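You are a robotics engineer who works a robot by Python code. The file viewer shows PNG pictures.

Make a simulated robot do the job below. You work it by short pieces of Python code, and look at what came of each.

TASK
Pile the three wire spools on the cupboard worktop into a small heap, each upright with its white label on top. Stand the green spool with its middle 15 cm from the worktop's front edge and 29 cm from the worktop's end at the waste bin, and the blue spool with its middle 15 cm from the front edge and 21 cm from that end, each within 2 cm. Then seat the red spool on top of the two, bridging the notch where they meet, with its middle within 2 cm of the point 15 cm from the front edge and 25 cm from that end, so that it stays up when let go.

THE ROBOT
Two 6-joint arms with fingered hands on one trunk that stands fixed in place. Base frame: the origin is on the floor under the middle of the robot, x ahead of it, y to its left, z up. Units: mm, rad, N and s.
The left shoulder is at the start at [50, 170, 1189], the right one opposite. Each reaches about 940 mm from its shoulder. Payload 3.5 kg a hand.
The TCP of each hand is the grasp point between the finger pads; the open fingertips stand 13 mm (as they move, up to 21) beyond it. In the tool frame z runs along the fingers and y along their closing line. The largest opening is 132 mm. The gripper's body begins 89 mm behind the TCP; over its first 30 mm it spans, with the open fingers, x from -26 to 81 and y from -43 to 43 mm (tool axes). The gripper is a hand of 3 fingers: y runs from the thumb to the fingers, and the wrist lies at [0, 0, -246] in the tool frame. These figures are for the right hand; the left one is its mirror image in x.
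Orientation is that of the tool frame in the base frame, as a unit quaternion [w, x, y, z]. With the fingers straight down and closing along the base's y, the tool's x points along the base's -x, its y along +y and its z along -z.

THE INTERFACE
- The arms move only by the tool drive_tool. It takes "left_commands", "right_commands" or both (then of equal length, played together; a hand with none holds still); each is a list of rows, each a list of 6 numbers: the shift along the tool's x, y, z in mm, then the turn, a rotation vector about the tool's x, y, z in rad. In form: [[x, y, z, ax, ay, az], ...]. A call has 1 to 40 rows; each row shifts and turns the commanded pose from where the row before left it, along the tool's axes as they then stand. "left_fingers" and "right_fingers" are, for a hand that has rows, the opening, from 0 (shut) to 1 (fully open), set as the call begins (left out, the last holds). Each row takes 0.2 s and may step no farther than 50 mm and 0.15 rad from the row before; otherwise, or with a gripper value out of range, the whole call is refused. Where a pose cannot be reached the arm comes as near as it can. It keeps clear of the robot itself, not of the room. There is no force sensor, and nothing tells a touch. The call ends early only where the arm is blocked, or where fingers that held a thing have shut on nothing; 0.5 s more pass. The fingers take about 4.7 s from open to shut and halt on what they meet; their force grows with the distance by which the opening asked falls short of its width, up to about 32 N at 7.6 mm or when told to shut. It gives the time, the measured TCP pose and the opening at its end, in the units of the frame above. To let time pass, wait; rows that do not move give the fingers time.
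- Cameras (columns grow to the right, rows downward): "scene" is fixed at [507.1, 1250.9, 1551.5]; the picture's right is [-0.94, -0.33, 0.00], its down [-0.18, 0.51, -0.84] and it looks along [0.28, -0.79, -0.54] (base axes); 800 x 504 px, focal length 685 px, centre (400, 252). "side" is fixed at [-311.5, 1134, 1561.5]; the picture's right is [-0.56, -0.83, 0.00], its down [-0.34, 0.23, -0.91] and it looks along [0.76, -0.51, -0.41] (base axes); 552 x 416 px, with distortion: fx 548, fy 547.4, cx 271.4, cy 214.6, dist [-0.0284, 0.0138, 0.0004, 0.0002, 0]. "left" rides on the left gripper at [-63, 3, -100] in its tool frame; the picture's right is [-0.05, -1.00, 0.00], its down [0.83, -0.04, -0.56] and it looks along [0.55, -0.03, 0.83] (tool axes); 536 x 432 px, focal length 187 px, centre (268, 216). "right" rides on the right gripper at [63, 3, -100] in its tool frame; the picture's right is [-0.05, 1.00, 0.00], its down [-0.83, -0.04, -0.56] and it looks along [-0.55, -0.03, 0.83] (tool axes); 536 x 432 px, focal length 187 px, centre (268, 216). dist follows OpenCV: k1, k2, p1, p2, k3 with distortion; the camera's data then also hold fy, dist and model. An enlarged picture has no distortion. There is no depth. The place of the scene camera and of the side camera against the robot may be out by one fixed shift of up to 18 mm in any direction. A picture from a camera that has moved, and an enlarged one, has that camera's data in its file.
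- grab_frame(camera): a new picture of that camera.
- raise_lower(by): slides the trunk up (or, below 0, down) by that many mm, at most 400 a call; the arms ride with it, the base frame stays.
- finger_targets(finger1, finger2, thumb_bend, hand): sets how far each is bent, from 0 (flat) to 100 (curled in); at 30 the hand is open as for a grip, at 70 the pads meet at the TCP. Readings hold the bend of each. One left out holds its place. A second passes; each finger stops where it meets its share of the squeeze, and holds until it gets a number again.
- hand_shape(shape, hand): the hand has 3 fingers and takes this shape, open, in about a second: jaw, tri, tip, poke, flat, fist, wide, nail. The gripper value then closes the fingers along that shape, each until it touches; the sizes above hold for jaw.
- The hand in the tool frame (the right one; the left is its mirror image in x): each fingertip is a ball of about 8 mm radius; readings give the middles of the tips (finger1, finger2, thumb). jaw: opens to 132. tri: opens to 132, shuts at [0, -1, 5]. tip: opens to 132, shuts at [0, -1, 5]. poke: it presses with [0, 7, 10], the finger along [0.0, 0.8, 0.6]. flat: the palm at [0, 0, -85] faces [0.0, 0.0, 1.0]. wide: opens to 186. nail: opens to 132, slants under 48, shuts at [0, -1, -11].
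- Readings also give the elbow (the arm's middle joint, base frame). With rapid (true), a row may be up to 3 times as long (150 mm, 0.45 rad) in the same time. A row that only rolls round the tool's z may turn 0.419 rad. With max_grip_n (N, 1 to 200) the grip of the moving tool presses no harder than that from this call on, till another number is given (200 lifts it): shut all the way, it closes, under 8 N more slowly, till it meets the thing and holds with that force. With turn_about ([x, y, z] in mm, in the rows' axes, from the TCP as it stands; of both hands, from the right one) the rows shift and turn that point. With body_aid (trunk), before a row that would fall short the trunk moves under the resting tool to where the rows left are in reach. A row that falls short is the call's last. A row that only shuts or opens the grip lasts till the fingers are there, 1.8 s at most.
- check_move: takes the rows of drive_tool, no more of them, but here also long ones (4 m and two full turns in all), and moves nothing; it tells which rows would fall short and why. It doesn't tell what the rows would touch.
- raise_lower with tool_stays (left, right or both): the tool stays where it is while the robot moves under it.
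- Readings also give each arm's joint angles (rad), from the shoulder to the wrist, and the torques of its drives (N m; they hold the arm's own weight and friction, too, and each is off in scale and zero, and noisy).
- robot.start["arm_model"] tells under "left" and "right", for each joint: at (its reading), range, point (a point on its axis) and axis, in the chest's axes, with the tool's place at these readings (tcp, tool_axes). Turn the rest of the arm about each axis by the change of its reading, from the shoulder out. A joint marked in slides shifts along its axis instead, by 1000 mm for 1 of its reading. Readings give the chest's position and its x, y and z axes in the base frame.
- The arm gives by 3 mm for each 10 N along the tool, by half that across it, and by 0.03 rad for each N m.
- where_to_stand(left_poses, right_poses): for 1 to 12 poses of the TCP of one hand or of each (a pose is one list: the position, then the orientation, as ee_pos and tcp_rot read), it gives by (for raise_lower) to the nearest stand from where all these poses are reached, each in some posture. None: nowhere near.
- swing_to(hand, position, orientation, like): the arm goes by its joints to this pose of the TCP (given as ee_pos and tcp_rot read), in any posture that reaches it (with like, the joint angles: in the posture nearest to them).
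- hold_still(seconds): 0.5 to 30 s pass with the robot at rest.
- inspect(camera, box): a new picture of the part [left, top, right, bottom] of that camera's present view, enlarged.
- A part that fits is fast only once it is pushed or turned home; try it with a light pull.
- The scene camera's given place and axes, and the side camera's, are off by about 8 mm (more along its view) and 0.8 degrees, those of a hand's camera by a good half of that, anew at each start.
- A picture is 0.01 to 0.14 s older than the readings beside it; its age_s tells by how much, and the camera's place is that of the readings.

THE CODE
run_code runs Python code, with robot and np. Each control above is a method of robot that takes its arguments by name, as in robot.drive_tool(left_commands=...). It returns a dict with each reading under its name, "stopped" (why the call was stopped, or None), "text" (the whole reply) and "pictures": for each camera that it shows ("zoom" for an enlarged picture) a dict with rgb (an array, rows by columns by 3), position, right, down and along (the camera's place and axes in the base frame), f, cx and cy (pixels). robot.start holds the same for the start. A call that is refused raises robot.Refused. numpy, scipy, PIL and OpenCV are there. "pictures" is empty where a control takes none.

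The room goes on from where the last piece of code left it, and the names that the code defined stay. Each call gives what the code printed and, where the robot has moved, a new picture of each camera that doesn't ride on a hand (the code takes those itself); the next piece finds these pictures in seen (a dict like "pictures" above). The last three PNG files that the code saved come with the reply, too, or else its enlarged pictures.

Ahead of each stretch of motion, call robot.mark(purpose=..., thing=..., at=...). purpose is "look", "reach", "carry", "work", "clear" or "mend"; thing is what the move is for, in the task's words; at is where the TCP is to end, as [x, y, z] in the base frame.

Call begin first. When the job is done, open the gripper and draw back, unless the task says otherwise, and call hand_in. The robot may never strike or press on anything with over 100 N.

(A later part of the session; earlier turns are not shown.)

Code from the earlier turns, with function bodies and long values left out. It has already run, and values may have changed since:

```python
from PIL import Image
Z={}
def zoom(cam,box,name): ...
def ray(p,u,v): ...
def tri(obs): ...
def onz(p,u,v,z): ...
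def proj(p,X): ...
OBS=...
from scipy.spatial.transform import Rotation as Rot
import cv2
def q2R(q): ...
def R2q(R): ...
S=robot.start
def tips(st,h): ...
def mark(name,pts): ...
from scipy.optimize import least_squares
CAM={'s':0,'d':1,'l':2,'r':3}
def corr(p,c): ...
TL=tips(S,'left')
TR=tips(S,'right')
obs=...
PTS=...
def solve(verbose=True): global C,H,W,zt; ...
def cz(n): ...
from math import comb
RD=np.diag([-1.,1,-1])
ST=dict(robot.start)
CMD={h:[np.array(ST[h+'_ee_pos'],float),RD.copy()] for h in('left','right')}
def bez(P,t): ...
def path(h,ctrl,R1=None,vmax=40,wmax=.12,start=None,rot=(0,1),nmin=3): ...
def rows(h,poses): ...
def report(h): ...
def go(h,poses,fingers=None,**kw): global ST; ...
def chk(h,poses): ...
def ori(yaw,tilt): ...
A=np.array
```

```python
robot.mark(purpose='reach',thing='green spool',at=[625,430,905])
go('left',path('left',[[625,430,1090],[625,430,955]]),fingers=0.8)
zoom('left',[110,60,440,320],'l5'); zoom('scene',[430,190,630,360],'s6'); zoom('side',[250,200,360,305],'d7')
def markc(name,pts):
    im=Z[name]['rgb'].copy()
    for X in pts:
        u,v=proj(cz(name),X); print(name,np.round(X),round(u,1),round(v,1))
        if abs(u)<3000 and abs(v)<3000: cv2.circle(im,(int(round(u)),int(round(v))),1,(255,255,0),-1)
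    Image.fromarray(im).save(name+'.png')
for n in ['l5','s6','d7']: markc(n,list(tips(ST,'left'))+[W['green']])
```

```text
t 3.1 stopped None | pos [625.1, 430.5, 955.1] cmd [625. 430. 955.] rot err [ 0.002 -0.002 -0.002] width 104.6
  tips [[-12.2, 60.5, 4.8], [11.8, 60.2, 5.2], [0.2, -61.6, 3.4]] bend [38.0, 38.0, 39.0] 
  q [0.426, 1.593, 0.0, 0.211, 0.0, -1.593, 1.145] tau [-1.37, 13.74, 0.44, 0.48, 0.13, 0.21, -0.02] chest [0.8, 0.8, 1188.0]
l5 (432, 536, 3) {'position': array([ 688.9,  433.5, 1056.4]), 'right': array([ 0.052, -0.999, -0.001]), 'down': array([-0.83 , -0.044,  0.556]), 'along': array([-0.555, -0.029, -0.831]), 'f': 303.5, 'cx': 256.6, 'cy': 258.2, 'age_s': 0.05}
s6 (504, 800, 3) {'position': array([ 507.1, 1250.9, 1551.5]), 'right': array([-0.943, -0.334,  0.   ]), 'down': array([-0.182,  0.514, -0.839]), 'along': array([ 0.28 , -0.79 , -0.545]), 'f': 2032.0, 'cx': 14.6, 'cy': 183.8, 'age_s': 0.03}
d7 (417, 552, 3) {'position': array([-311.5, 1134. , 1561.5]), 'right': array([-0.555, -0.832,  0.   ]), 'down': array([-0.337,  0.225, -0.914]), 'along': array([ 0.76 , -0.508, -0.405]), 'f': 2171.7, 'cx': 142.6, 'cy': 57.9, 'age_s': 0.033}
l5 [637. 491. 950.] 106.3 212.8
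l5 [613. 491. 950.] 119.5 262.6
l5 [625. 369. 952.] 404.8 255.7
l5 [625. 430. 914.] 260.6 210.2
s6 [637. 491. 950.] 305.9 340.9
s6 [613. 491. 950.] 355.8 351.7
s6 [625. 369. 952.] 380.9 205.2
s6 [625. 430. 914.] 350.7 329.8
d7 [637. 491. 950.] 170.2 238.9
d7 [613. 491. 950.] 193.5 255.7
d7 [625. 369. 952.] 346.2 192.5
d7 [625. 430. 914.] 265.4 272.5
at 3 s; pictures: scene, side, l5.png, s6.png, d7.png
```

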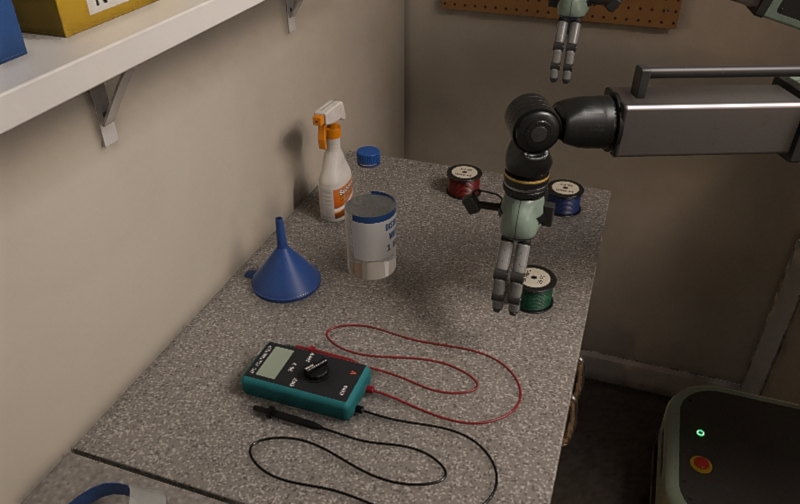

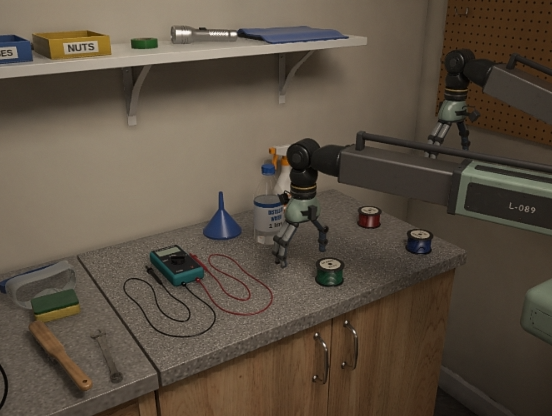

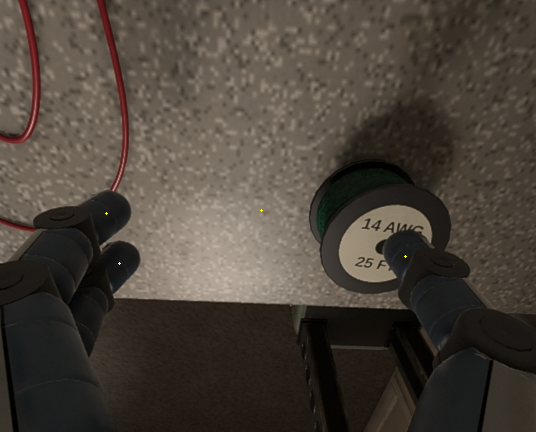

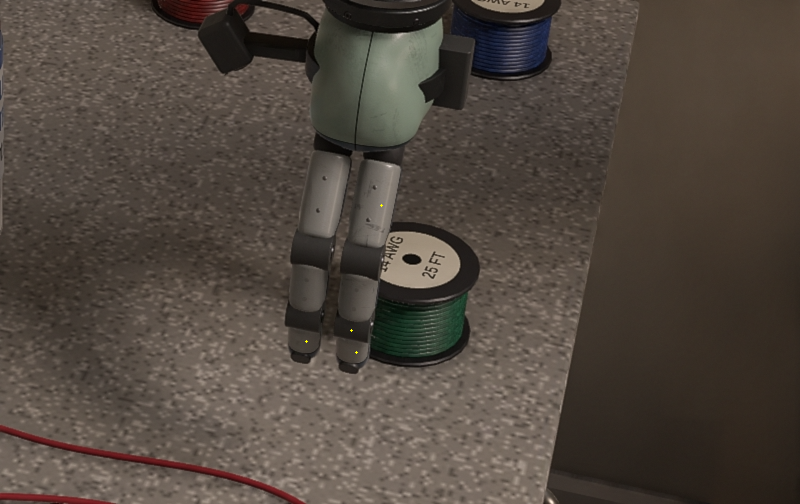

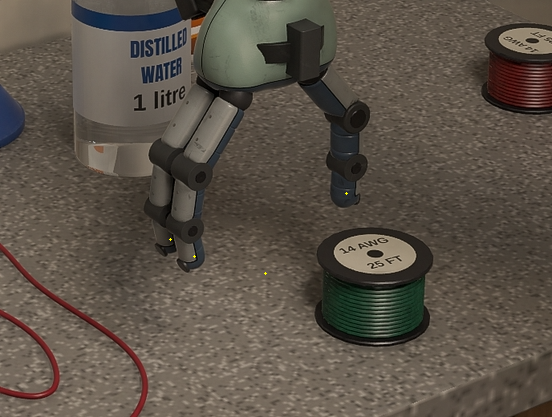

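```python
print('green now',tri([(cz('s6'),411.5,259),(cz('d7'),375,254),(cz('l5'),384,247)]))
print(onz(cz('s6'),411.5,259,zt+H),onz(cz('d7'),375,254,zt+H))
zoom('scene',[420,150,630,340],'s7'); zoom('side',[300,190,450,300],'d8')
for n in ['s7','d8']: markc(n,[W['red'],W['blue'],onz(cz('s6'),411.5,259,zt+H),W['FR']])
zoom('left',[280,140,400,250],'l6')
```

```text
green now (array([606.5, 359.3, 914.2]), array([0.1, 0.2, 0.1]))
[606.548 359.23  914.261] [606.202 359.603 914.261]
s7 (504, 800, 3) {'position': array([ 507.1, 1250.9, 1551.5]), 'right': array([-0.943, -0.334,  0.   ]), 'down': array([-0.182,  0.514, -0.839]), 'along': array([ 0.28 , -0.79 , -0.545]), 'f': 1818.1, 'cx': 68.4, 'cy': 270.6, 'age_s': 0.03}
d8 (417, 552, 3) {'position': array([-311.5, 1134. , 1561.5]), 'right': array([-0.555, -0.832,  0.   ]), 'down': array([-0.337,  0.225, -0.914]), 'along': array([ 0.76 , -0.508, -0.405]), 'f': 2008.6, 'cx': -104.9, 'cy': 96.8, 'age_s': 0.033}
s7 [801.  50. 914.] 239.7 58.4
s7 [600.  50. 914.] 507.4 100.2
s7 [607. 359. 914.] 423.5 338.0
s7 [517. -54. 867.] 626.7 108.5
d8 [801.  50. 914.] 255.6 80.7
d8 [600.  50. 914.] 441.1 168.7
d8 [607. 359. 914.] 110.0 277.7
d8 [517. -54. 867.] 616.3 231.5
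l6 (432, 536, 3) {'position': array([ 688.9,  433.5, 1056.4]), 'right': array([ 0.052, -0.999, -0.001]), 'down': array([-0.83 , -0.044,  0.556]), 'along': array([-0.555, -0.029, -0.831]), 'f': 733.9, 'cx': -14.8, 'cy': 298.5, 'age_s': 0.05}
at 3 s; pictures: s7.png, d8.png, l6.png
```

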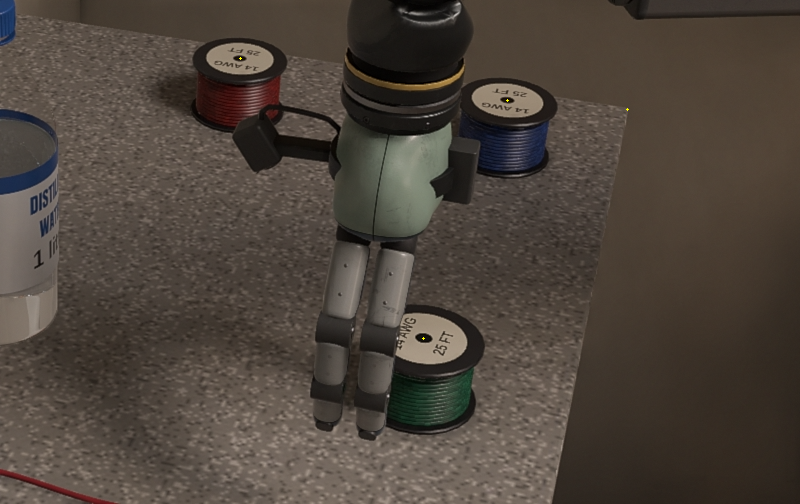

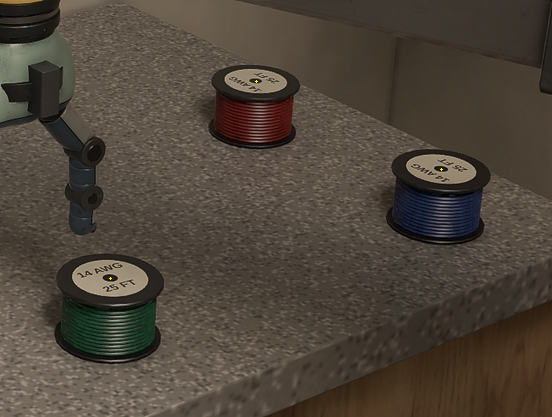

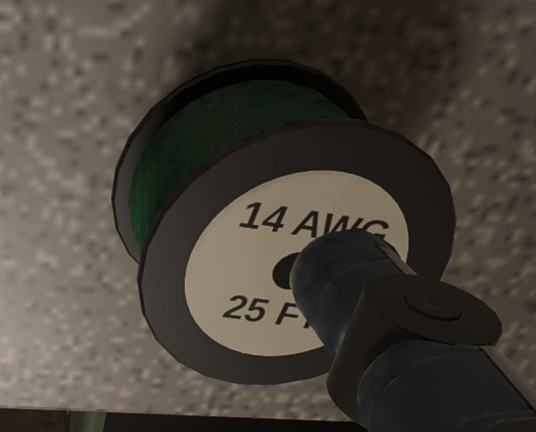

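```python
G=A([606.5,359.3,zt+H])
robot.mark(purpose='reach',thing='green spool',at=[606.5,359.3,908])
go('left',path('left',[[608,365,955],[606.4,359.3,942]]))
zoom('left',[110,60,440,320],'l5'); zoom('side',[270,200,380,305],'d7')
for n in ['l5','d7']: markc(n,list(tips(ST,'left'))+[G])
```

```text
t 4.3 stopped None | pos [605.1, 359.5, 943.1] cmd [606.4 359.3 942. ] rot err [ 0.002 -0.002 -0.002] width 104.7
  tips [[-12.2, 60.5, 4.8], [11.8, 60.2, 5.2], [0.2, -61.6, 3.4]] bend [38.0, 38.0, 39.0] 
  q [0.326, 1.574, 0.0, 0.168, -0.002, -1.574, 1.244] tau [-1.51, 12.22, 0.27, 0.4, 0.22, 0.25, 0.02] chest [0.8, 0.7, 1188.0]
l5 (432, 536, 3) {'position': array([ 669. ,  362.6, 1043.6]), 'right': array([ 0.053, -0.999, -0.002]), 'down': array([-0.831, -0.045,  0.555]), 'along': array([-0.555, -0.028, -0.832]), 'f': 303.5, 'cx': 256.6, 'cy': 258.2, 'age_s': 0.027}
d7 (417, 552, 3) {'position': array([-311.5, 1134. , 1561.5]), 'right': array([-0.555, -0.832,  0.   ]), 'down': array([-0.337,  0.225, -0.914]), 'along': array([ 0.76 , -0.508, -0.405]), 'f': 2171.7, 'cx': 63.1, 'cy': 57.9, 'age_s': 0.043}
l5 [617. 420. 938.] 106.2 213.9
l5 [593. 420. 938.] 119.5 263.8
l5 [605. 298. 940.] 406.1 257.2
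l5 [606. 359. 914.] 260.0 219.0
d7 [617. 420. 938.] 206.8 238.2
d7 [593. 420. 938.] 231.3 254.7
d7 [605. 298. 940.] 375.2 192.7
d7 [606. 359. 914.] 295.4 253.6
at 4 s; pictures: scene, side, l5.png, d7.png
```

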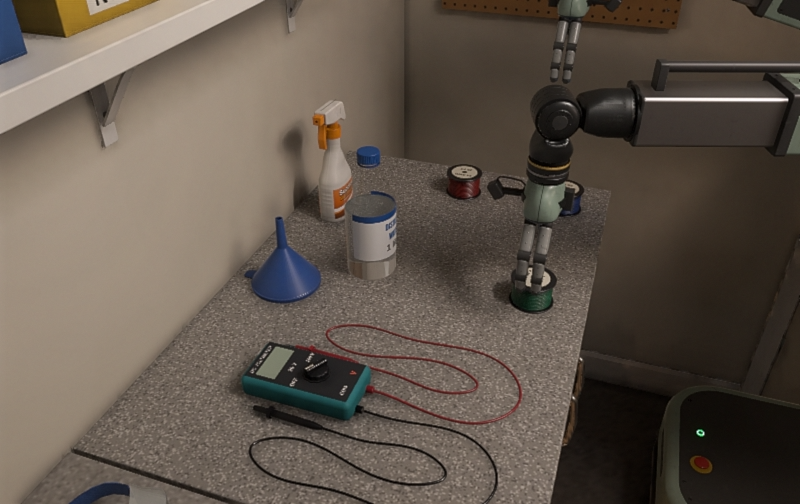

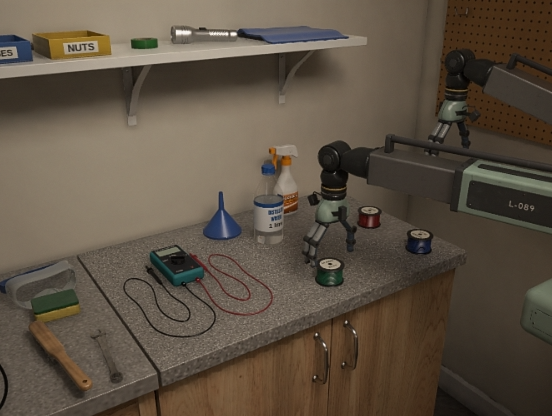

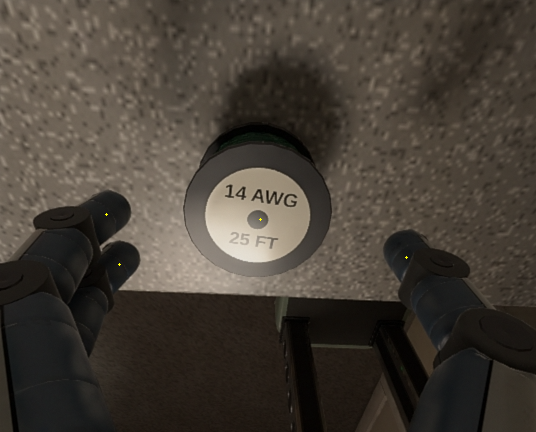

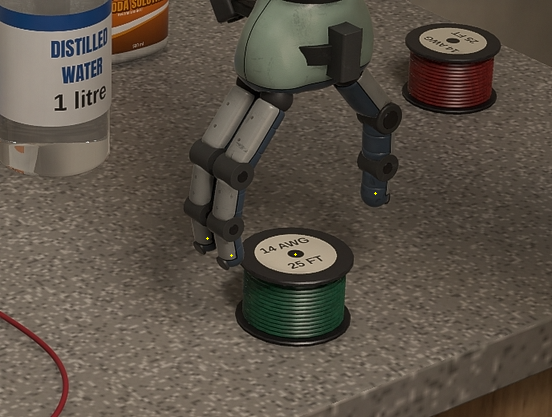

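```python
go('left',path('left',[[607,360,905]]))
go('left',[tuple(CMD['left'])],fingers=0,max_grip_n=20)
zoom('left',[110,100,440,360],'l5'); zoom('side',[285,220,375,300],'d7');zoom('scene',[470,220,610,330],'s6')
for n in ['l5','d7','s6']: markc(n,list(tips(ST,'left'))+[G])
```

```text
t 5.3 stopped None | pos [606.6, 359.2, 905.6] cmd [607. 360. 905.] rot err [ 0.002  0.    -0.002] width 104.7
  tips [[-12.2, 60.5, 4.8], [11.8, 60.2, 5.2], [0.2, -61.6, 3.4]] bend [38.0, 38.0, 39.0] 
  q [0.328, 1.511, 0.0, 0.169, 0.0, -1.511, 1.243] tau [-0.72, 12.52, 0.5, -0.88, 0.12, 0.29, -0.01] chest [0.7, 0.7, 1188.0]
t 8.7 stopped None | pos [606.6, 359.5, 905.8] cmd [607. 360. 905.] rot err [ 0.002 -0.002 -0.002] width 51.0
  tips [[-12.0, 24.8, 5.5], [12.5, 27.5, 5.1], [0.3, -43.1, 3.1]] bend [60.0, 58.0, 49.0] 
  q [0.328, 1.511, 0.0, 0.169, -0.002, -1.51, 1.243] tau [-1.72, 12.38, 0.15, -1.15, 0.35, 0.15, 0.02] chest [0.7, 0.7, 1188.0]
l5 (432, 536, 3) {'position': array([ 669.2,  362.8, 1006.4]), 'right': array([ 0.051, -0.999, -0.002]), 'down': array([-0.83 , -0.043,  0.556]), 'along': array([-0.555, -0.027, -0.831]), 'f': 303.5, 'cx': 256.6, 'cy': 193.3, 'age_s': 0.043}
d7 (417, 552, 3) {'position': array([-311.5, 1134. , 1561.5]), 'right': array([-0.555, -0.832,  0.   ]), 'down': array([-0.337,  0.225, -0.914]), 'along': array([ 0.76 , -0.508, -0.405]), 'f': 2851.1, 'cx': -29.5, 'cy': -28.3, 'age_s': 0.026}
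s6 (504, 800, 3) {'position': array([ 507.1, 1250.9, 1551.5]), 'right': array([-0.943, -0.334,  0.   ]), 'down': array([-0.182,  0.514, -0.839]), 'along': array([ 0.28 , -0.79 , -0.545]), 'f': 3140.4, 'cx': -241.5, 'cy': 146.6, 'age_s': 0.056}
l5 [619. 384. 900.] 199.5 150.1
l5 [594. 387. 901.] 195.9 201.1
l5 [606. 316. 903.] 364.3 187.6
l5 [606. 359. 914.] 261.6 198.6
d7 [619. 384. 900.] 216.7 258.5
d7 [594. 387. 901.] 244.5 281.0
d7 [606. 316. 903.] 344.9 226.1
d7 [606. 359. 914.] 275.5 228.6
s6 [619. 384. 900.] 319.2 329.9
s6 [594. 387. 901.] 389.5 348.2
s6 [606. 316. 903.] 390.5 222.0
s6 [606. 359. 914.] 372.0 263.1
at 9 s; pictures: scene, side, l5.png, d7.png, s6.png
```

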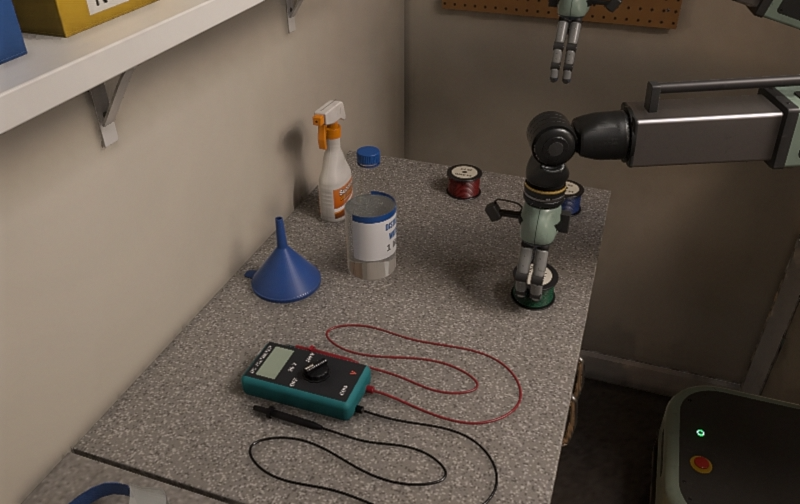

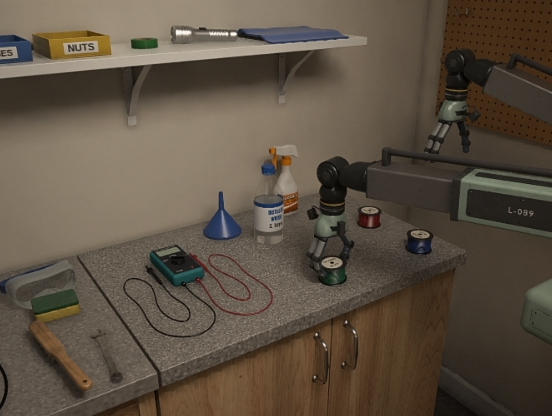

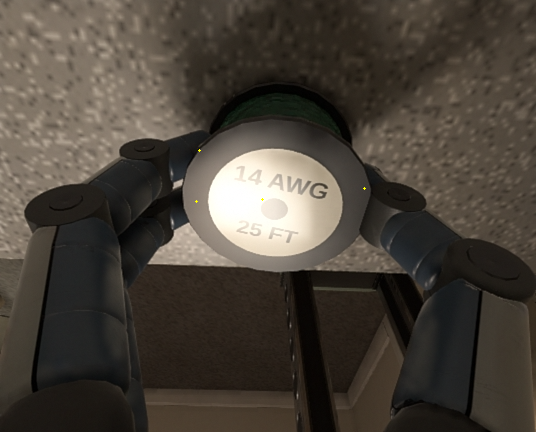

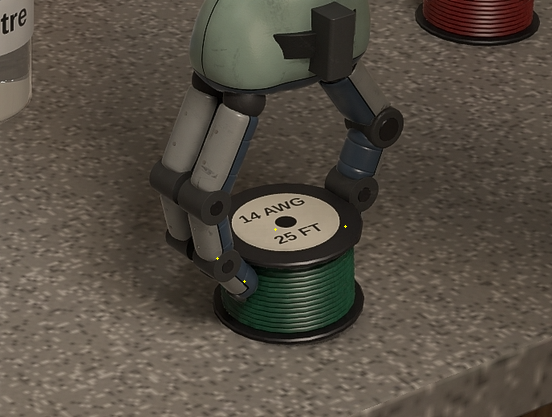

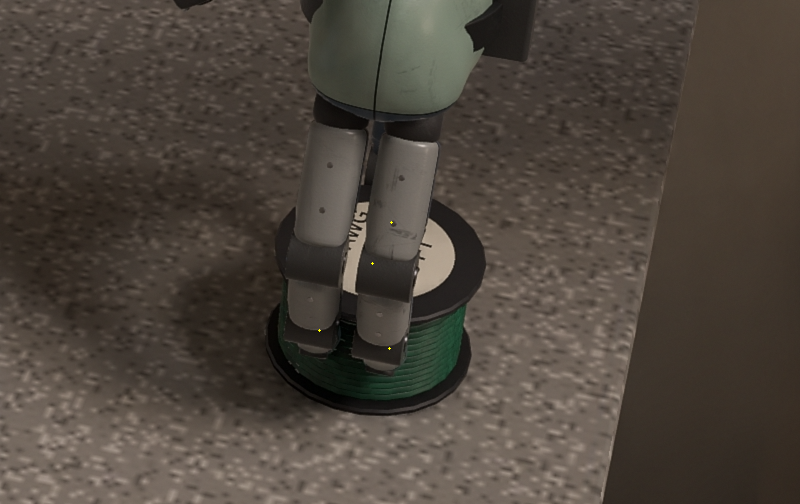

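```python
def label_pts(n,X0,r0=25.3):
    p=cz(n);g=cv2.GaussianBlur(Z[n]['rgb'].astype(np.float32)[...,:2].mean(2),(0,0),0.8);out=[]
    from scipy.ndimage import map_coordinates
    rr=np.linspace(r0-4,r0+4,81)
    for a in np.linspace(0,2*np.pi,90,endpoint=False):
        uv=proj(p,X0+np.outer(rr,[np.cos(a),np.sin(a),0]))
        v=np.log(map_coordinates(g,[uv[:,1],uv[:,0]],order=1)+5);d=np.gradient(v);i=np.argmin(d)
        if 4<i<76 and v[max(i-15,0)]-v[min(i+15,80)]>0.25: out.append(uv[i])
    return np.array(out)
def fit_label(names,X0,r=None):
    X0=A(X0,float);E={n:label_pts(n,X0) for n in names}
    rays=[ray(cz(n),u,v) for n in names for u,v in E[n]];O=A([o for o,d in rays]);D=A([d for o,d in rays])
    def f(x):
        nn=A([x[3],x[4],1]);t=((x[:3]-O)@nn)/(D@nn);return np.linalg.norm(O+D*t[:,None]-x[:3],axis=1)-(r or x[5])
    s=least_squares(f,np.r_[X0,0,0,25.3],loss='cauchy',f_scale=.25)
    print(names,[len(E[n]) for n in names],'centre',s.x[:3].round(1),'tilt deg',np.degrees(s.x[3:5]).round(1),'r',round(r or s.x[5],2),'med res',np.median(abs(s.fun)).round(2))
    return s.x
X,_=tri([(cz('l5'),274,208.5),(cz('d7'),286,221.5)]);print(X,_)
fit_label(['s2'],W['green'],25.3);fit_label(['l1'],W['green'],25.3);fit_label(['s2','d2','l1'],W['green'])
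fit_label(['l5'],X,25.3);fit_label(['d7'],X,25.3);fit_label(['l5','d7'],X)
```

```text
[604.6 354.7 917.6] [0.1 0.1]
['s2'] [90] centre [624.  438.9 921.5] tilt deg [-0.1  0.4] r 25.3 med res 0.08
['l1'] [90] centre [624.5 429.8 919.9] tilt deg [ 2.2 -0. ] r 25.3 med res 0.08
['s2', 'd2', 'l1'] [90, 90, 90] centre [625.1 429.8 914.4] tilt deg [-0.3  0.2] r 25.59 med res 0.11
['l5'] [90] centre [603.8 354.6 916.8] tilt deg [-1.  5.] r 25.3 med res 0.07
['d7'] [70] centre [593.7 364.5 925.7] tilt deg [-0.9  5.3] r 25.3 med res 0.14
['l5', 'd7'] [90, 70] centre [604.6 354.8 917.9] tilt deg [-1.8  5.4] r 25.17 med res 0.15
at 9 s; pictures: none, as the robot has not moved
```

```python
def place_pose(h,c,tilt,target):
    n=A([tilt[0],tilt[1],1.]);n/=np.linalg.norm(n)
    dR=Rot.from_rotvec(np.cross(n,[0,0,1])).as_matrix()
    off=dR@(A(c)-A(ST[h+'_ee_pos']))
    return A(target)-off,dR@CMD[h][1]
TG=A([668,234,zt+H]);TB=A([668,156.5,zt+H]);TRd=A([668,195.3,zt+2*H])
p,R=place_pose('left',[604.6,354.8,917.7],np.radians([-1.2,5.1]),TG);print(p)
robot.mark(purpose='carry',thing='green spool',at=[float(v) for v in p.round(1)])
go('left',path('left',[CMD['left'][0]+[0,0,55],p+[0,0,60],p+[0,0,14]],R,vmax=28,rot=(.1,.9)))
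zoom('left',[160,120,390,300],'l5'); zoom('side',[305,195,395,275],'d7');zoom('scene',[440,175,580,285],'s6')
X=TG+[0,0,14]
fit_label(['l5'],X,25.4);fit_label(['d7'],X,25.4);xx=fit_label(['l5','d7'],X)
```

```text
[669.756 239.737 902.785]
t 11.1 stopped None | pos [670.7, 241.9, 918.6] cmd [669.8 239.7 916.8] rot err [-0.001  0.001  0.002] width 51.3
  tips [[-12.0, 24.8, 5.5], [12.5, 27.5, 5.1], [0.3, -43.1, 3.1]] bend [60.0, 59.0, 48.0] 
  q [0.077, 1.532, 0.0, 0.208, -0.091, -1.548, 1.497] tau [-1.15, 13.66, 0.59, -1.07, 0.07, 0.32, -0.03] chest [0.9, 0.6, 1188.0]
l5 (432, 536, 3) {'position': array([ 735.9,  234. , 1016.1]), 'right': array([ 0.051, -0.995, -0.09 ]), 'down': array([-0.818, -0.093,  0.568]), 'along': array([-0.573,  0.044, -0.819]), 'f': 435.5, 'cx': 251.7, 'cy': 230.0, 'age_s': 0.043}
d7 (417, 552, 3) {'position': array([-311.5, 1134. , 1561.5]), 'right': array([-0.555, -0.832,  0.   ]), 'down': array([-0.337,  0.225, -0.914]), 'along': array([ 0.76 , -0.508, -0.405]), 'f': 2851.1, 'cx': -133.4, 'cy': 102.1, 'age_s': 0.026}
s6 (504, 800, 3) {'position': array([ 507.1, 1250.9, 1551.5]), 'right': array([-0.943, -0.334,  0.   ]), 'down': array([-0.182,  0.514, -0.839]), 'along': array([ 0.28 , -0.79 , -0.545]), 'f': 3140.4, 'cx': -104.0, 'cy': 352.8, 'age_s': 0.056}
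['l5'] [90] centre [668.  232.9 926.5] tilt deg [0.2 0.6] r 25.4 med res 0.04
['d7'] [84] centre [663.5 238.8 932.7] tilt deg [-0.1  0.9] r 25.4 med res 0.2
['l5', 'd7'] [90, 84] centre [669.5 233.  928.7] tilt deg [-0.8  1.2] r 25.04 med res 0.18
at 11 s; pictures: scene, side, l5.png, d7.png, s6.png
```

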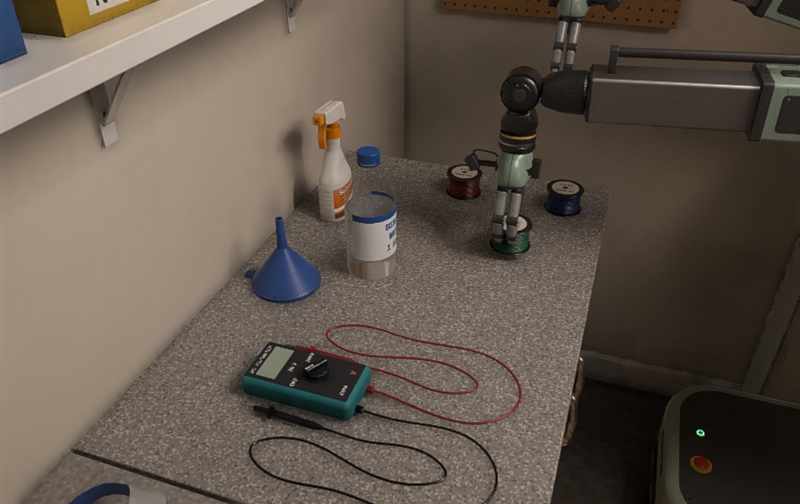

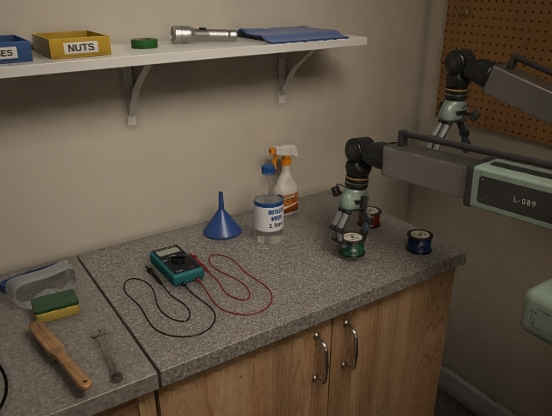

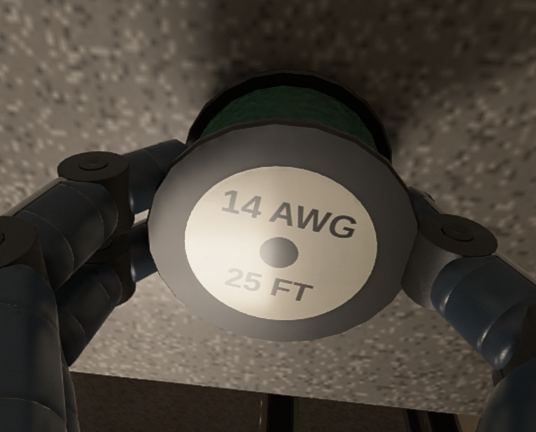

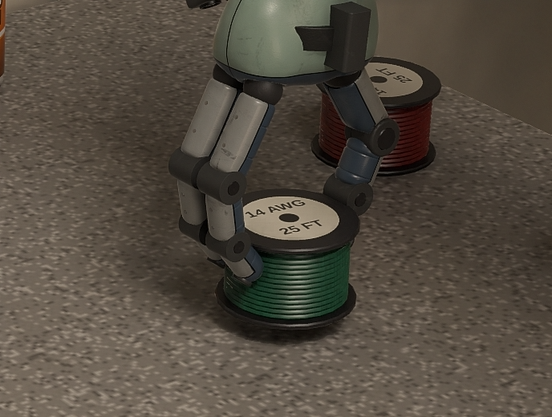

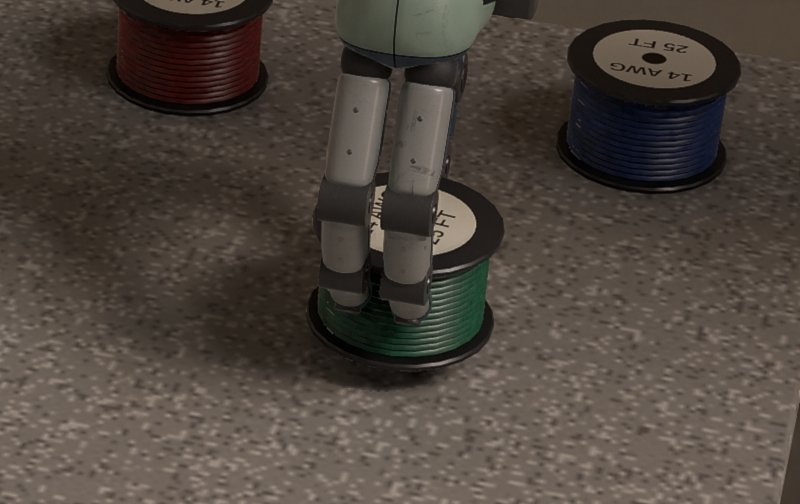

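```python
go('left',path('left',[p+[-0.5,2.5,-0.3]],nmin=4))
robot.mark(purpose='clear',thing='green spool',at=[580,440,1040])
go('left',[tuple(CMD['left'])],fingers=0.82)
zoom('left',[110,100,440,360],'l5'); zoom('side',[305,195,395,275],'d7')
xx=fit_label(['l5','d7'],TG);print(tips(ST,'left'))
```

```text
t 12.2 stopped None | pos [669.8, 242.4, 904.4] cmd [669.3 242.2 902.5] rot err [-0.001  0.001  0.   ] width 51.3
  tips [[-12.0, 24.8, 5.5], [12.5, 27.5, 5.1], [0.3, -43.1, 3.1]] bend [60.0, 59.0, 48.0] 
  q [0.08, 1.51, 0.0, 0.208, -0.091, -1.524, 1.496] tau [-0.96, 13.13, 0.74, -0.9, -0.02, 0.29, -0.01] chest [0.9, 0.5, 1188.0]
t 13.8 stopped None | pos [669.5, 242.5, 904.2] cmd [669.3 242.2 902.5] rot err [-0.001  0.001  0.   ] width 108.1
  tips [[-12.1, 61.8, 5.4], [12.0, 62.0, 5.0], [-0.2, -63.1, 4.5]] bend [37.0, 37.0, 37.0] 
  q [0.08, 1.51, 0.0, 0.208, -0.091, -1.524, 1.496] tau [-1.1, 13.62, -0.03, -0.64, 0.12, 0.26, -0.04] chest [0.8, 0.5, 1188.0]
l5 (432, 536, 3) {'position': array([ 734.2,  236. , 1002.6]), 'right': array([ 0.052, -0.995, -0.091]), 'down': array([-0.818, -0.094,  0.567]), 'along': array([-0.573,  0.045, -0.819]), 'f': 303.5, 'cx': 256.6, 'cy': 193.3, 'age_s': 0.043}
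d7 (417, 552, 3) {'position': array([-311.5, 1134. , 1561.5]), 'right': array([-0.555, -0.832,  0.   ]), 'down': array([-0.337,  0.225, -0.914]), 'along': array([ 0.76 , -0.508, -0.405]), 'f': 2851.1, 'cx': -133.4, 'cy': 102.1, 'age_s': 0.026}
['l5', 'd7'] [90, 90] centre [667.5 234.7 914.3] tilt deg [-1.   0.5] r 25.29 med res 0.18
[[681.538 304.547 903.989]
 [657.453 304.688 904.935]
 [669.54  180.04  894.167]]
at 14 s; pictures: scene, side, l5.png, d7.png
```

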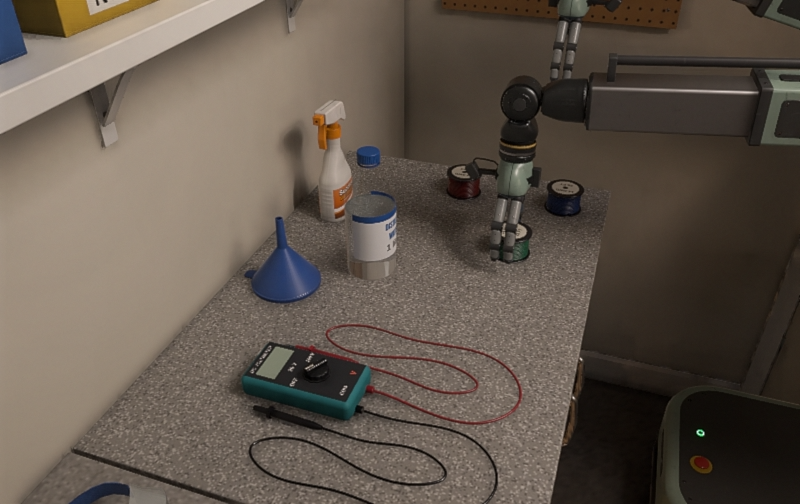

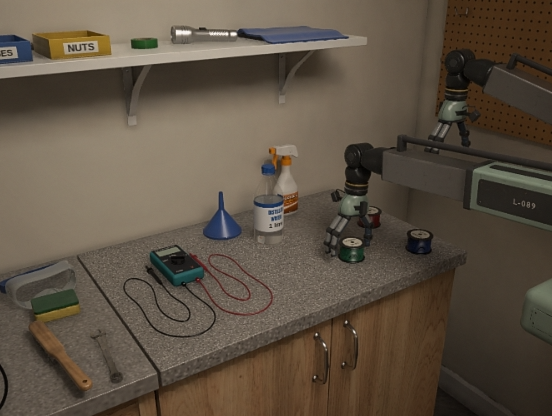

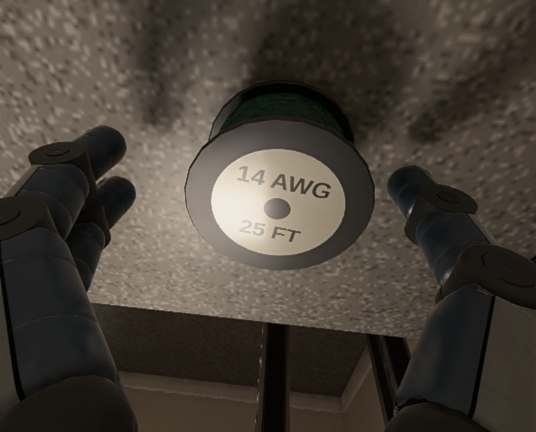

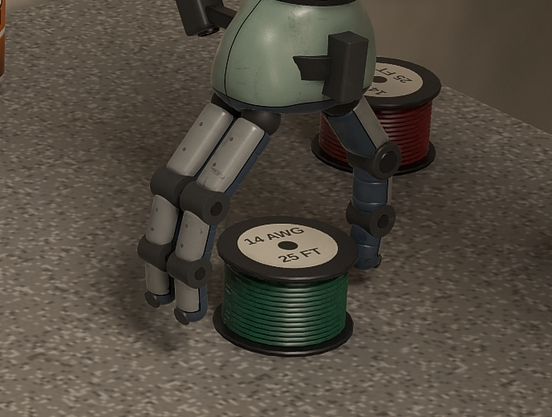

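```python
go('left',path('left',[[669,241,980],[669,241,1010],[560,380,1030]],RD,rot=(.25,1)))
Rb=ori(-90,3)
robot.mark(purpose='reach',thing='blue spool',at=[600.5,49.6,910])
pb=A([600.5,49.8,909.5])
go('right',path('right',[pb-Rb[:,2]*150,pb-Rb[:,2]*40],Rb,wmax=.14,rot=(0,.95)),fingers=0.8)
zoom('right',[100,60,440,330],'r5'); zoom('side',[320,180,460,285],'d7')
for n in ['r5','d7']: markc(n,list(tips(ST,'right'))+[W['blue'],W['red'],TG])
xx=fit_label(['r5','d7'],W['blue'])
```

```text
t 16.3 stopped None | pos [559.2, 381.6, 1030.0] cmd [ 560.  380. 1030.] rot err [ 0.002 -0.002 -0.002] width 108.2
  tips [[-12.1, 61.8, 5.4], [12.0, 62.0, 5.0], [-0.2, -63.1, 4.5]] bend [37.0, 37.0, 37.0] 
  q [0.393, 1.733, 0.0, 0.136, 0.0, -1.73, 1.176] tau [-0.79, 12.34, 0.74, 3.07, 0.08, 0.28, 0.03] chest [0.7, 0.7, 1188.0]
t 21.0 stopped None | pos [600.9, 47.0, 950.3] cmd [600.5  47.7 949.4] rot err [-0.001 -0.003  0.001] width 103.1
  tips [[11.4, 61.1, 5.4], [-12.0, 61.1, 5.0], [0.3, -61.9, 4.1]] bend [38.0, 38.0, 39.0] 
  q [-0.356, 1.587, 0.0, 0.168, 0.047, -1.567, 0.354] tau [0.2, 16.86, 0.2, 0.0, -0.03, -0.36, -0.01] chest [0.6, 0.9, 1188.0]
r5 (432, 536, 3) {'position': array([ 604.4,  104.7, 1054.3]), 'right': array([ 0.999, -0.049, -0.001]), 'down': array([-0.042, -0.858,  0.512]), 'along': array([-0.026, -0.511, -0.859]), 'f': 294.6, 'cx': 264.8, 'cy': 249.1, 'age_s': 0.033}
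d7 (417, 552, 3) {'position': array([-311.5, 1134. , 1561.5]), 'right': array([-0.555, -0.832,  0.   ]), 'down': array([-0.337,  0.225, -0.914]), 'along': array([ 0.76 , -0.508, -0.405]), 'f': 2150.8, 'cx': -190.8, 'cy': 138.1, 'age_s': 0.042}
r5 [662.  59. 946.] 411.6 194.3
r5 [662.  35. 945.] 399.6 244.8
r5 [539.  47. 946.] 110.2 234.1
r5 [600.  50. 914.] 257.4 194.8
r5 [801.  50. 914.] 671.4 175.0
r5 [668. 234. 914.] 582.3 -844.7
d7 [662.  59. 946.] 323.5 146.9
d7 [662.  35. 945.] 346.9 140.5
d7 [539.  47. 946.] 470.8 204.3
d7 [600.  50. 914.] 393.9 215.0
d7 [801.  50. 914.] 195.2 120.9
d7 [668. 234. 914.] 127.0 245.3
['r5', 'd7'] [90, 90] centre [600.2  49.2 914.7] tilt deg [-0.   2.4] r 25.6 med res 0.27
at 21 s; pictures: scene, side, r5.png, d7.png
```

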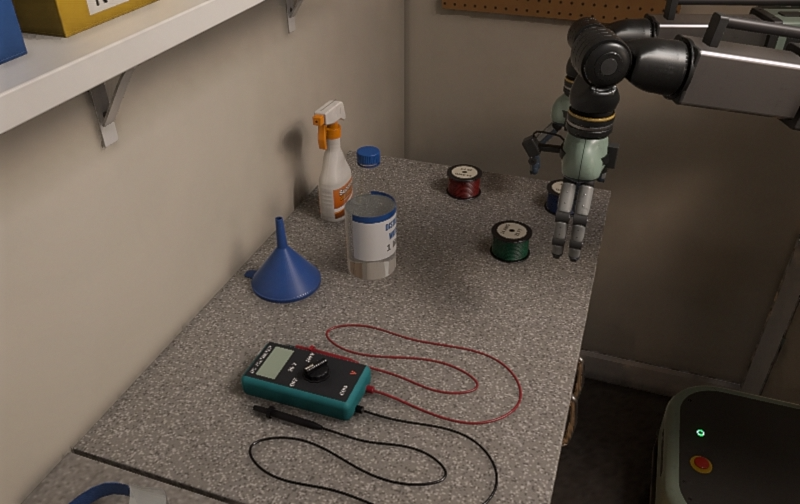

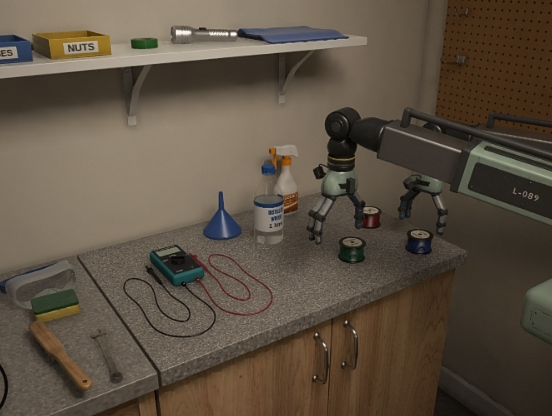

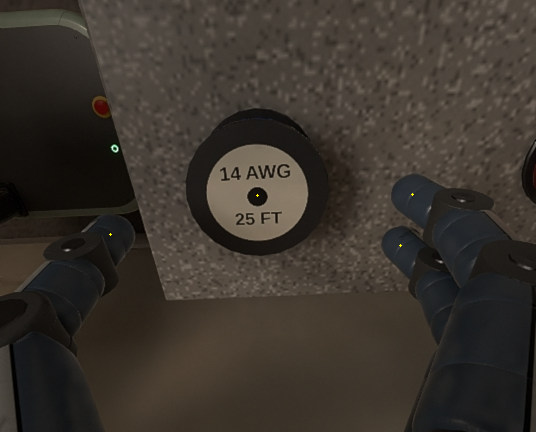

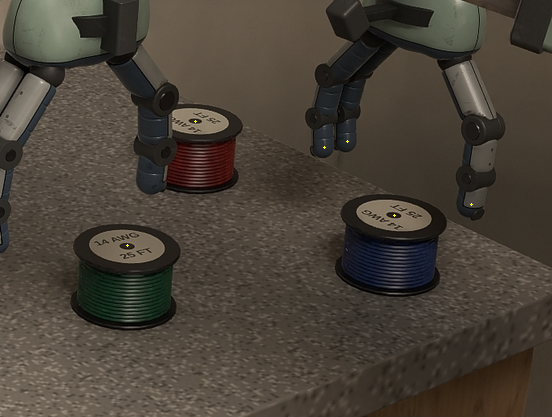

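```python
go('right',path('right',[pb+[0.5,0,0]]))
go('right',[tuple(CMD['right'])],fingers=0,max_grip_n=15)
zoom('right',[130,100,420,330],'r5'); zoom('side',[375,195,465,270],'d7')
fit_label(['r5'],W['blue'],25.5);fit_label(['d7'],W['blue'],25.5);xx=fit_label(['r5','d7'],W['blue'])
```

```text
t 22.0 stopped None | pos [600.1, 49.3, 912.3] cmd [601.   49.8 909.5] rot err [-0.001 -0.003  0.001] width 103.1
  tips [[11.4, 61.1, 5.4], [-12.0, 61.1, 5.0], [0.3, -61.9, 4.1]] bend [38.0, 38.0, 39.0] 
  q [-0.36, 1.52, 0.0, 0.168, 0.047, -1.499, 0.354] tau [-0.75, 15.74, 0.02, -1.34, 0.05, -0.11, -0.03] chest [0.6, 0.9, 1188.0]
t 25.2 stopped None | pos [599.3, 49.5, 911.1] cmd [601.   49.8 909.5] rot err [-0.001 -0.003  0.001] width 53.6
  tips [[11.6, 29.3, 5.4], [-12.4, 25.5, 4.0], [0.4, -42.7, 4.4]] bend [57.0, 59.0, 50.0] 
  q [-0.36, 1.518, 0.0, 0.168, 0.047, -1.497, 0.354] tau [-0.61, 17.57, 0.34, -1.34, 0.04, -0.24, -0.01] chest [0.7, 0.9, 1188.0]
r5 (432, 536, 3) {'position': array([ 601.9,  107.7, 1012.9]), 'right': array([ 0.999, -0.05 , -0.001]), 'down': array([-0.042, -0.858,  0.513]), 'along': array([-0.026, -0.512, -0.859]), 'f': 345.4, 'cx': 255.1, 'cy': 217.8, 'age_s': 0.049}
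d7 (417, 552, 3) {'position': array([-311.5, 1134. , 1561.5]), 'right': array([-0.555, -0.832,  0.   ]), 'down': array([-0.337,  0.225, -0.914]), 'along': array([ 0.76 , -0.508, -0.405]), 'f': 3034.6, 'cx': -549.1, 'cy': 109.2, 'age_s': 0.026}
['r5'] [33] centre [594.4  54.2 919.5] tilt deg [6.5 0. ] r 25.5 med res 0.07
['d7'] [54] centre [586.2  65.3 925. ] tilt deg [-1.4 -0.7] r 25.5 med res 0.35
['r5', 'd7'] [33, 54] centre [594.6  54.4 918.8] tilt deg [-1.9 -1.1] r 25.6 med res 0.41
at 25 s; pictures: scene, side, r5.png, d7.png
```

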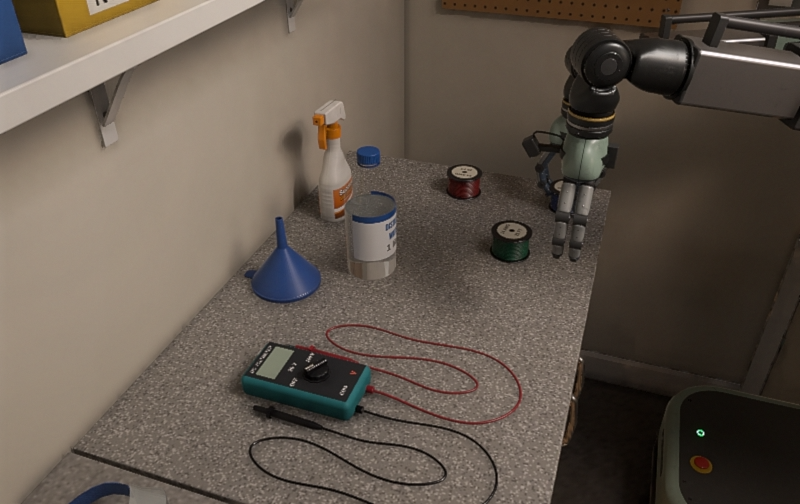

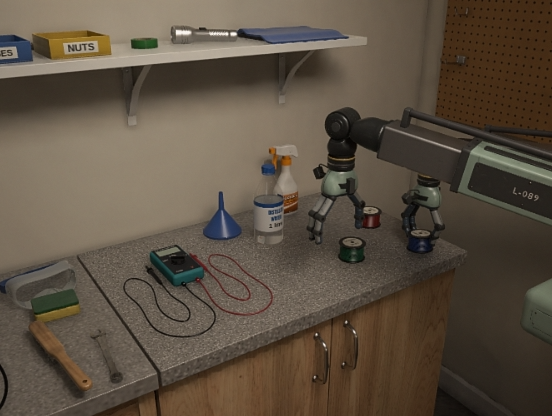

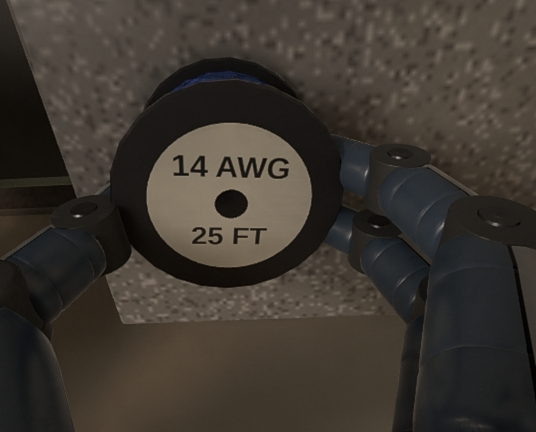

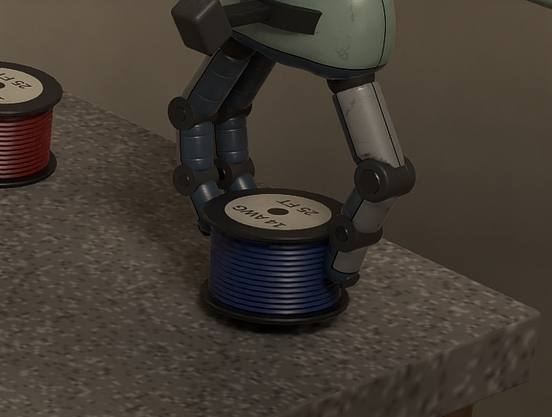

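```python
X,_=tri([(cz('r5'),231,204),(cz('d7'),278,211.5)]);print(X,_)
a=fit_label(['r5'],X,25.5);b=fit_label(['d7'],X,25.5);xx=fit_label(['r5','d7'],X)
p,R=place_pose('right',xx[:3],(a[3:5]+b[3:5])/2,TB);print(p,R[:,2])
pp=path('right',[CMD['right'][0]+[0,0,50],p+[0,-25,55],p+[0,-2,14]],R,vmax=26,rot=(.1,.9));chk('right',pp)
```

```text
[594.6  55.5 921.7] [0.1 0.1]
['r5'] [90] centre [594.3  54.7 920.3] tilt deg [ 5.9 -0.8] r 25.5 med res 0.07
['d7'] [77] centre [596.5  53.9 920.7] tilt deg [ 4.6 -0.9] r 25.5 med res 0.2
['r5', 'd7'] [90, 77] centre [594.4  55.7 922. ] tilt deg [ 4.3 -0.4] r 25.02 med res 0.19
[673.909 150.115 903.956] [ 0.091  0.037 -0.995]
every row is in reach
right fingertips at the last pose, as now bent (base frame): [[703.0, 160.0, 918.0], [700.0, 136.0, 917.0], [632.0, 148.0, 912.0]]
at 25 s; pictures: scene, side
```

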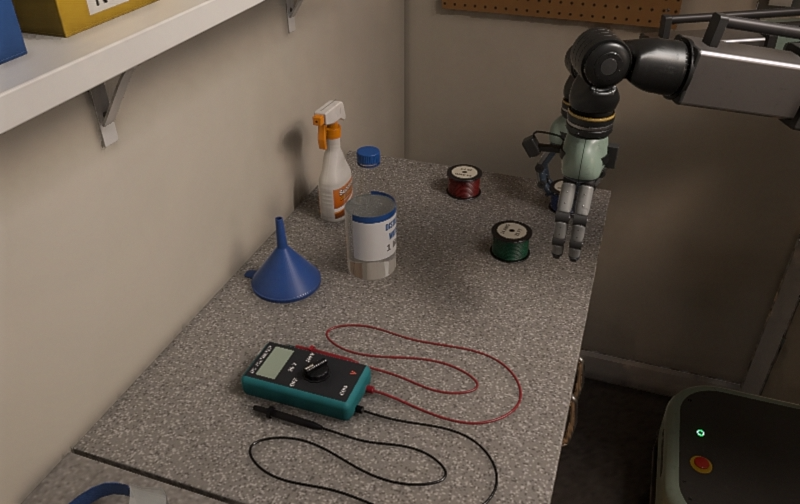

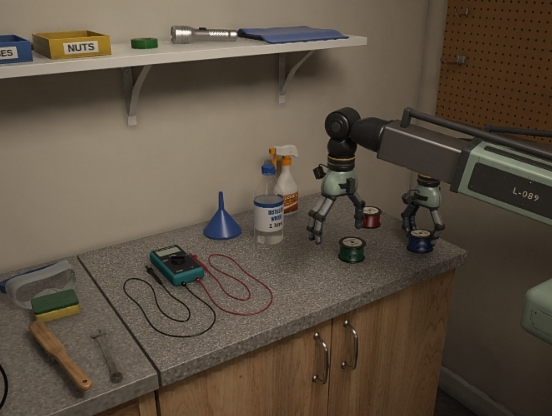

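```python
robot.mark(purpose='carry',thing='blue spool',at=[float(v) for v in p.round(1)])
go('right',pp)
zoom('right',[110,0,440,300],'r5'); zoom('side',[325,200,415,275],'d7');zoom('scene',[440,165,580,275],'s6')
X=TB+[0,-2,14]
fit_label(['r5'],X,25.4);fit_label(['s6'],X,25.4);xx=fit_label(['r5','d7','s6'],X);fit_label(['d7','s6'],TG)
```

```text
t 27.6 stopped None | pos [673.4, 147.1, 919.2] cmd [673.9 148.1 918. ] rot err [-0.005 -0.003  0.002] width 53.6
  tips [[11.6, 29.3, 5.4], [-12.4, 25.5, 4.0], [0.4, -42.7, 4.4]] bend [57.0, 59.0, 50.0] 
  q [-0.475, 1.536, 0.0, 0.257, -0.012, -1.436, 0.473] tau [-0.06, 19.1, -0.61, -1.63, 0.01, -0.04, -0.07] chest [0.8, 1.0, 1188.0]
r5 (432, 536, 3) {'position': array([ 667.6,  206.1, 1020.8]), 'right': array([ 0.995, -0.05 ,  0.091]), 'down': array([-0.09 , -0.849,  0.52 ]), 'along': array([ 0.052, -0.525, -0.849]), 'f': 269.1, 'cx': 257.9, 'cy': 311.0, 'age_s': 0.033}
d7 (417, 552, 3) {'position': array([-311.5, 1134. , 1561.5]), 'right': array([-0.555, -0.832,  0.   ]), 'down': array([-0.337,  0.225, -0.914]), 'along': array([ 0.76 , -0.508, -0.405]), 'f': 3041.4, 'cx': -272.2, 'cy': 81.1, 'age_s': 0.042}
s6 (504, 800, 3) {'position': array([ 507.1, 1250.9, 1551.5]), 'right': array([-0.943, -0.334,  0.   ]), 'down': array([-0.182,  0.514, -0.839]), 'along': array([ 0.28 , -0.79 , -0.545]), 'f': 3140.4, 'cx': -104.0, 'cy': 398.6, 'age_s': 0.039}
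['r5'] [84] centre [668.5 156.6 927.1] tilt deg [ 2.  86.9] r 25.4 med res 0.1
['s6'] [86] centre [668.2 163.  934.6] tilt deg [0.2 0. ] r 25.4 med res 0.14
['r5', 'd7', 's6'] [84, 88, 86] centre [669.6 152.8 928.7] tilt deg [0.1 0.1] r 25.57 med res 0.24
['d7', 's6'] [90, 90] centre [667.3 235.1 914.5] tilt deg [-0.2  0.4] r 25.64 med res 0.16
at 28 s; pictures: scene, side, r5.png, d7.png, s6.png
```

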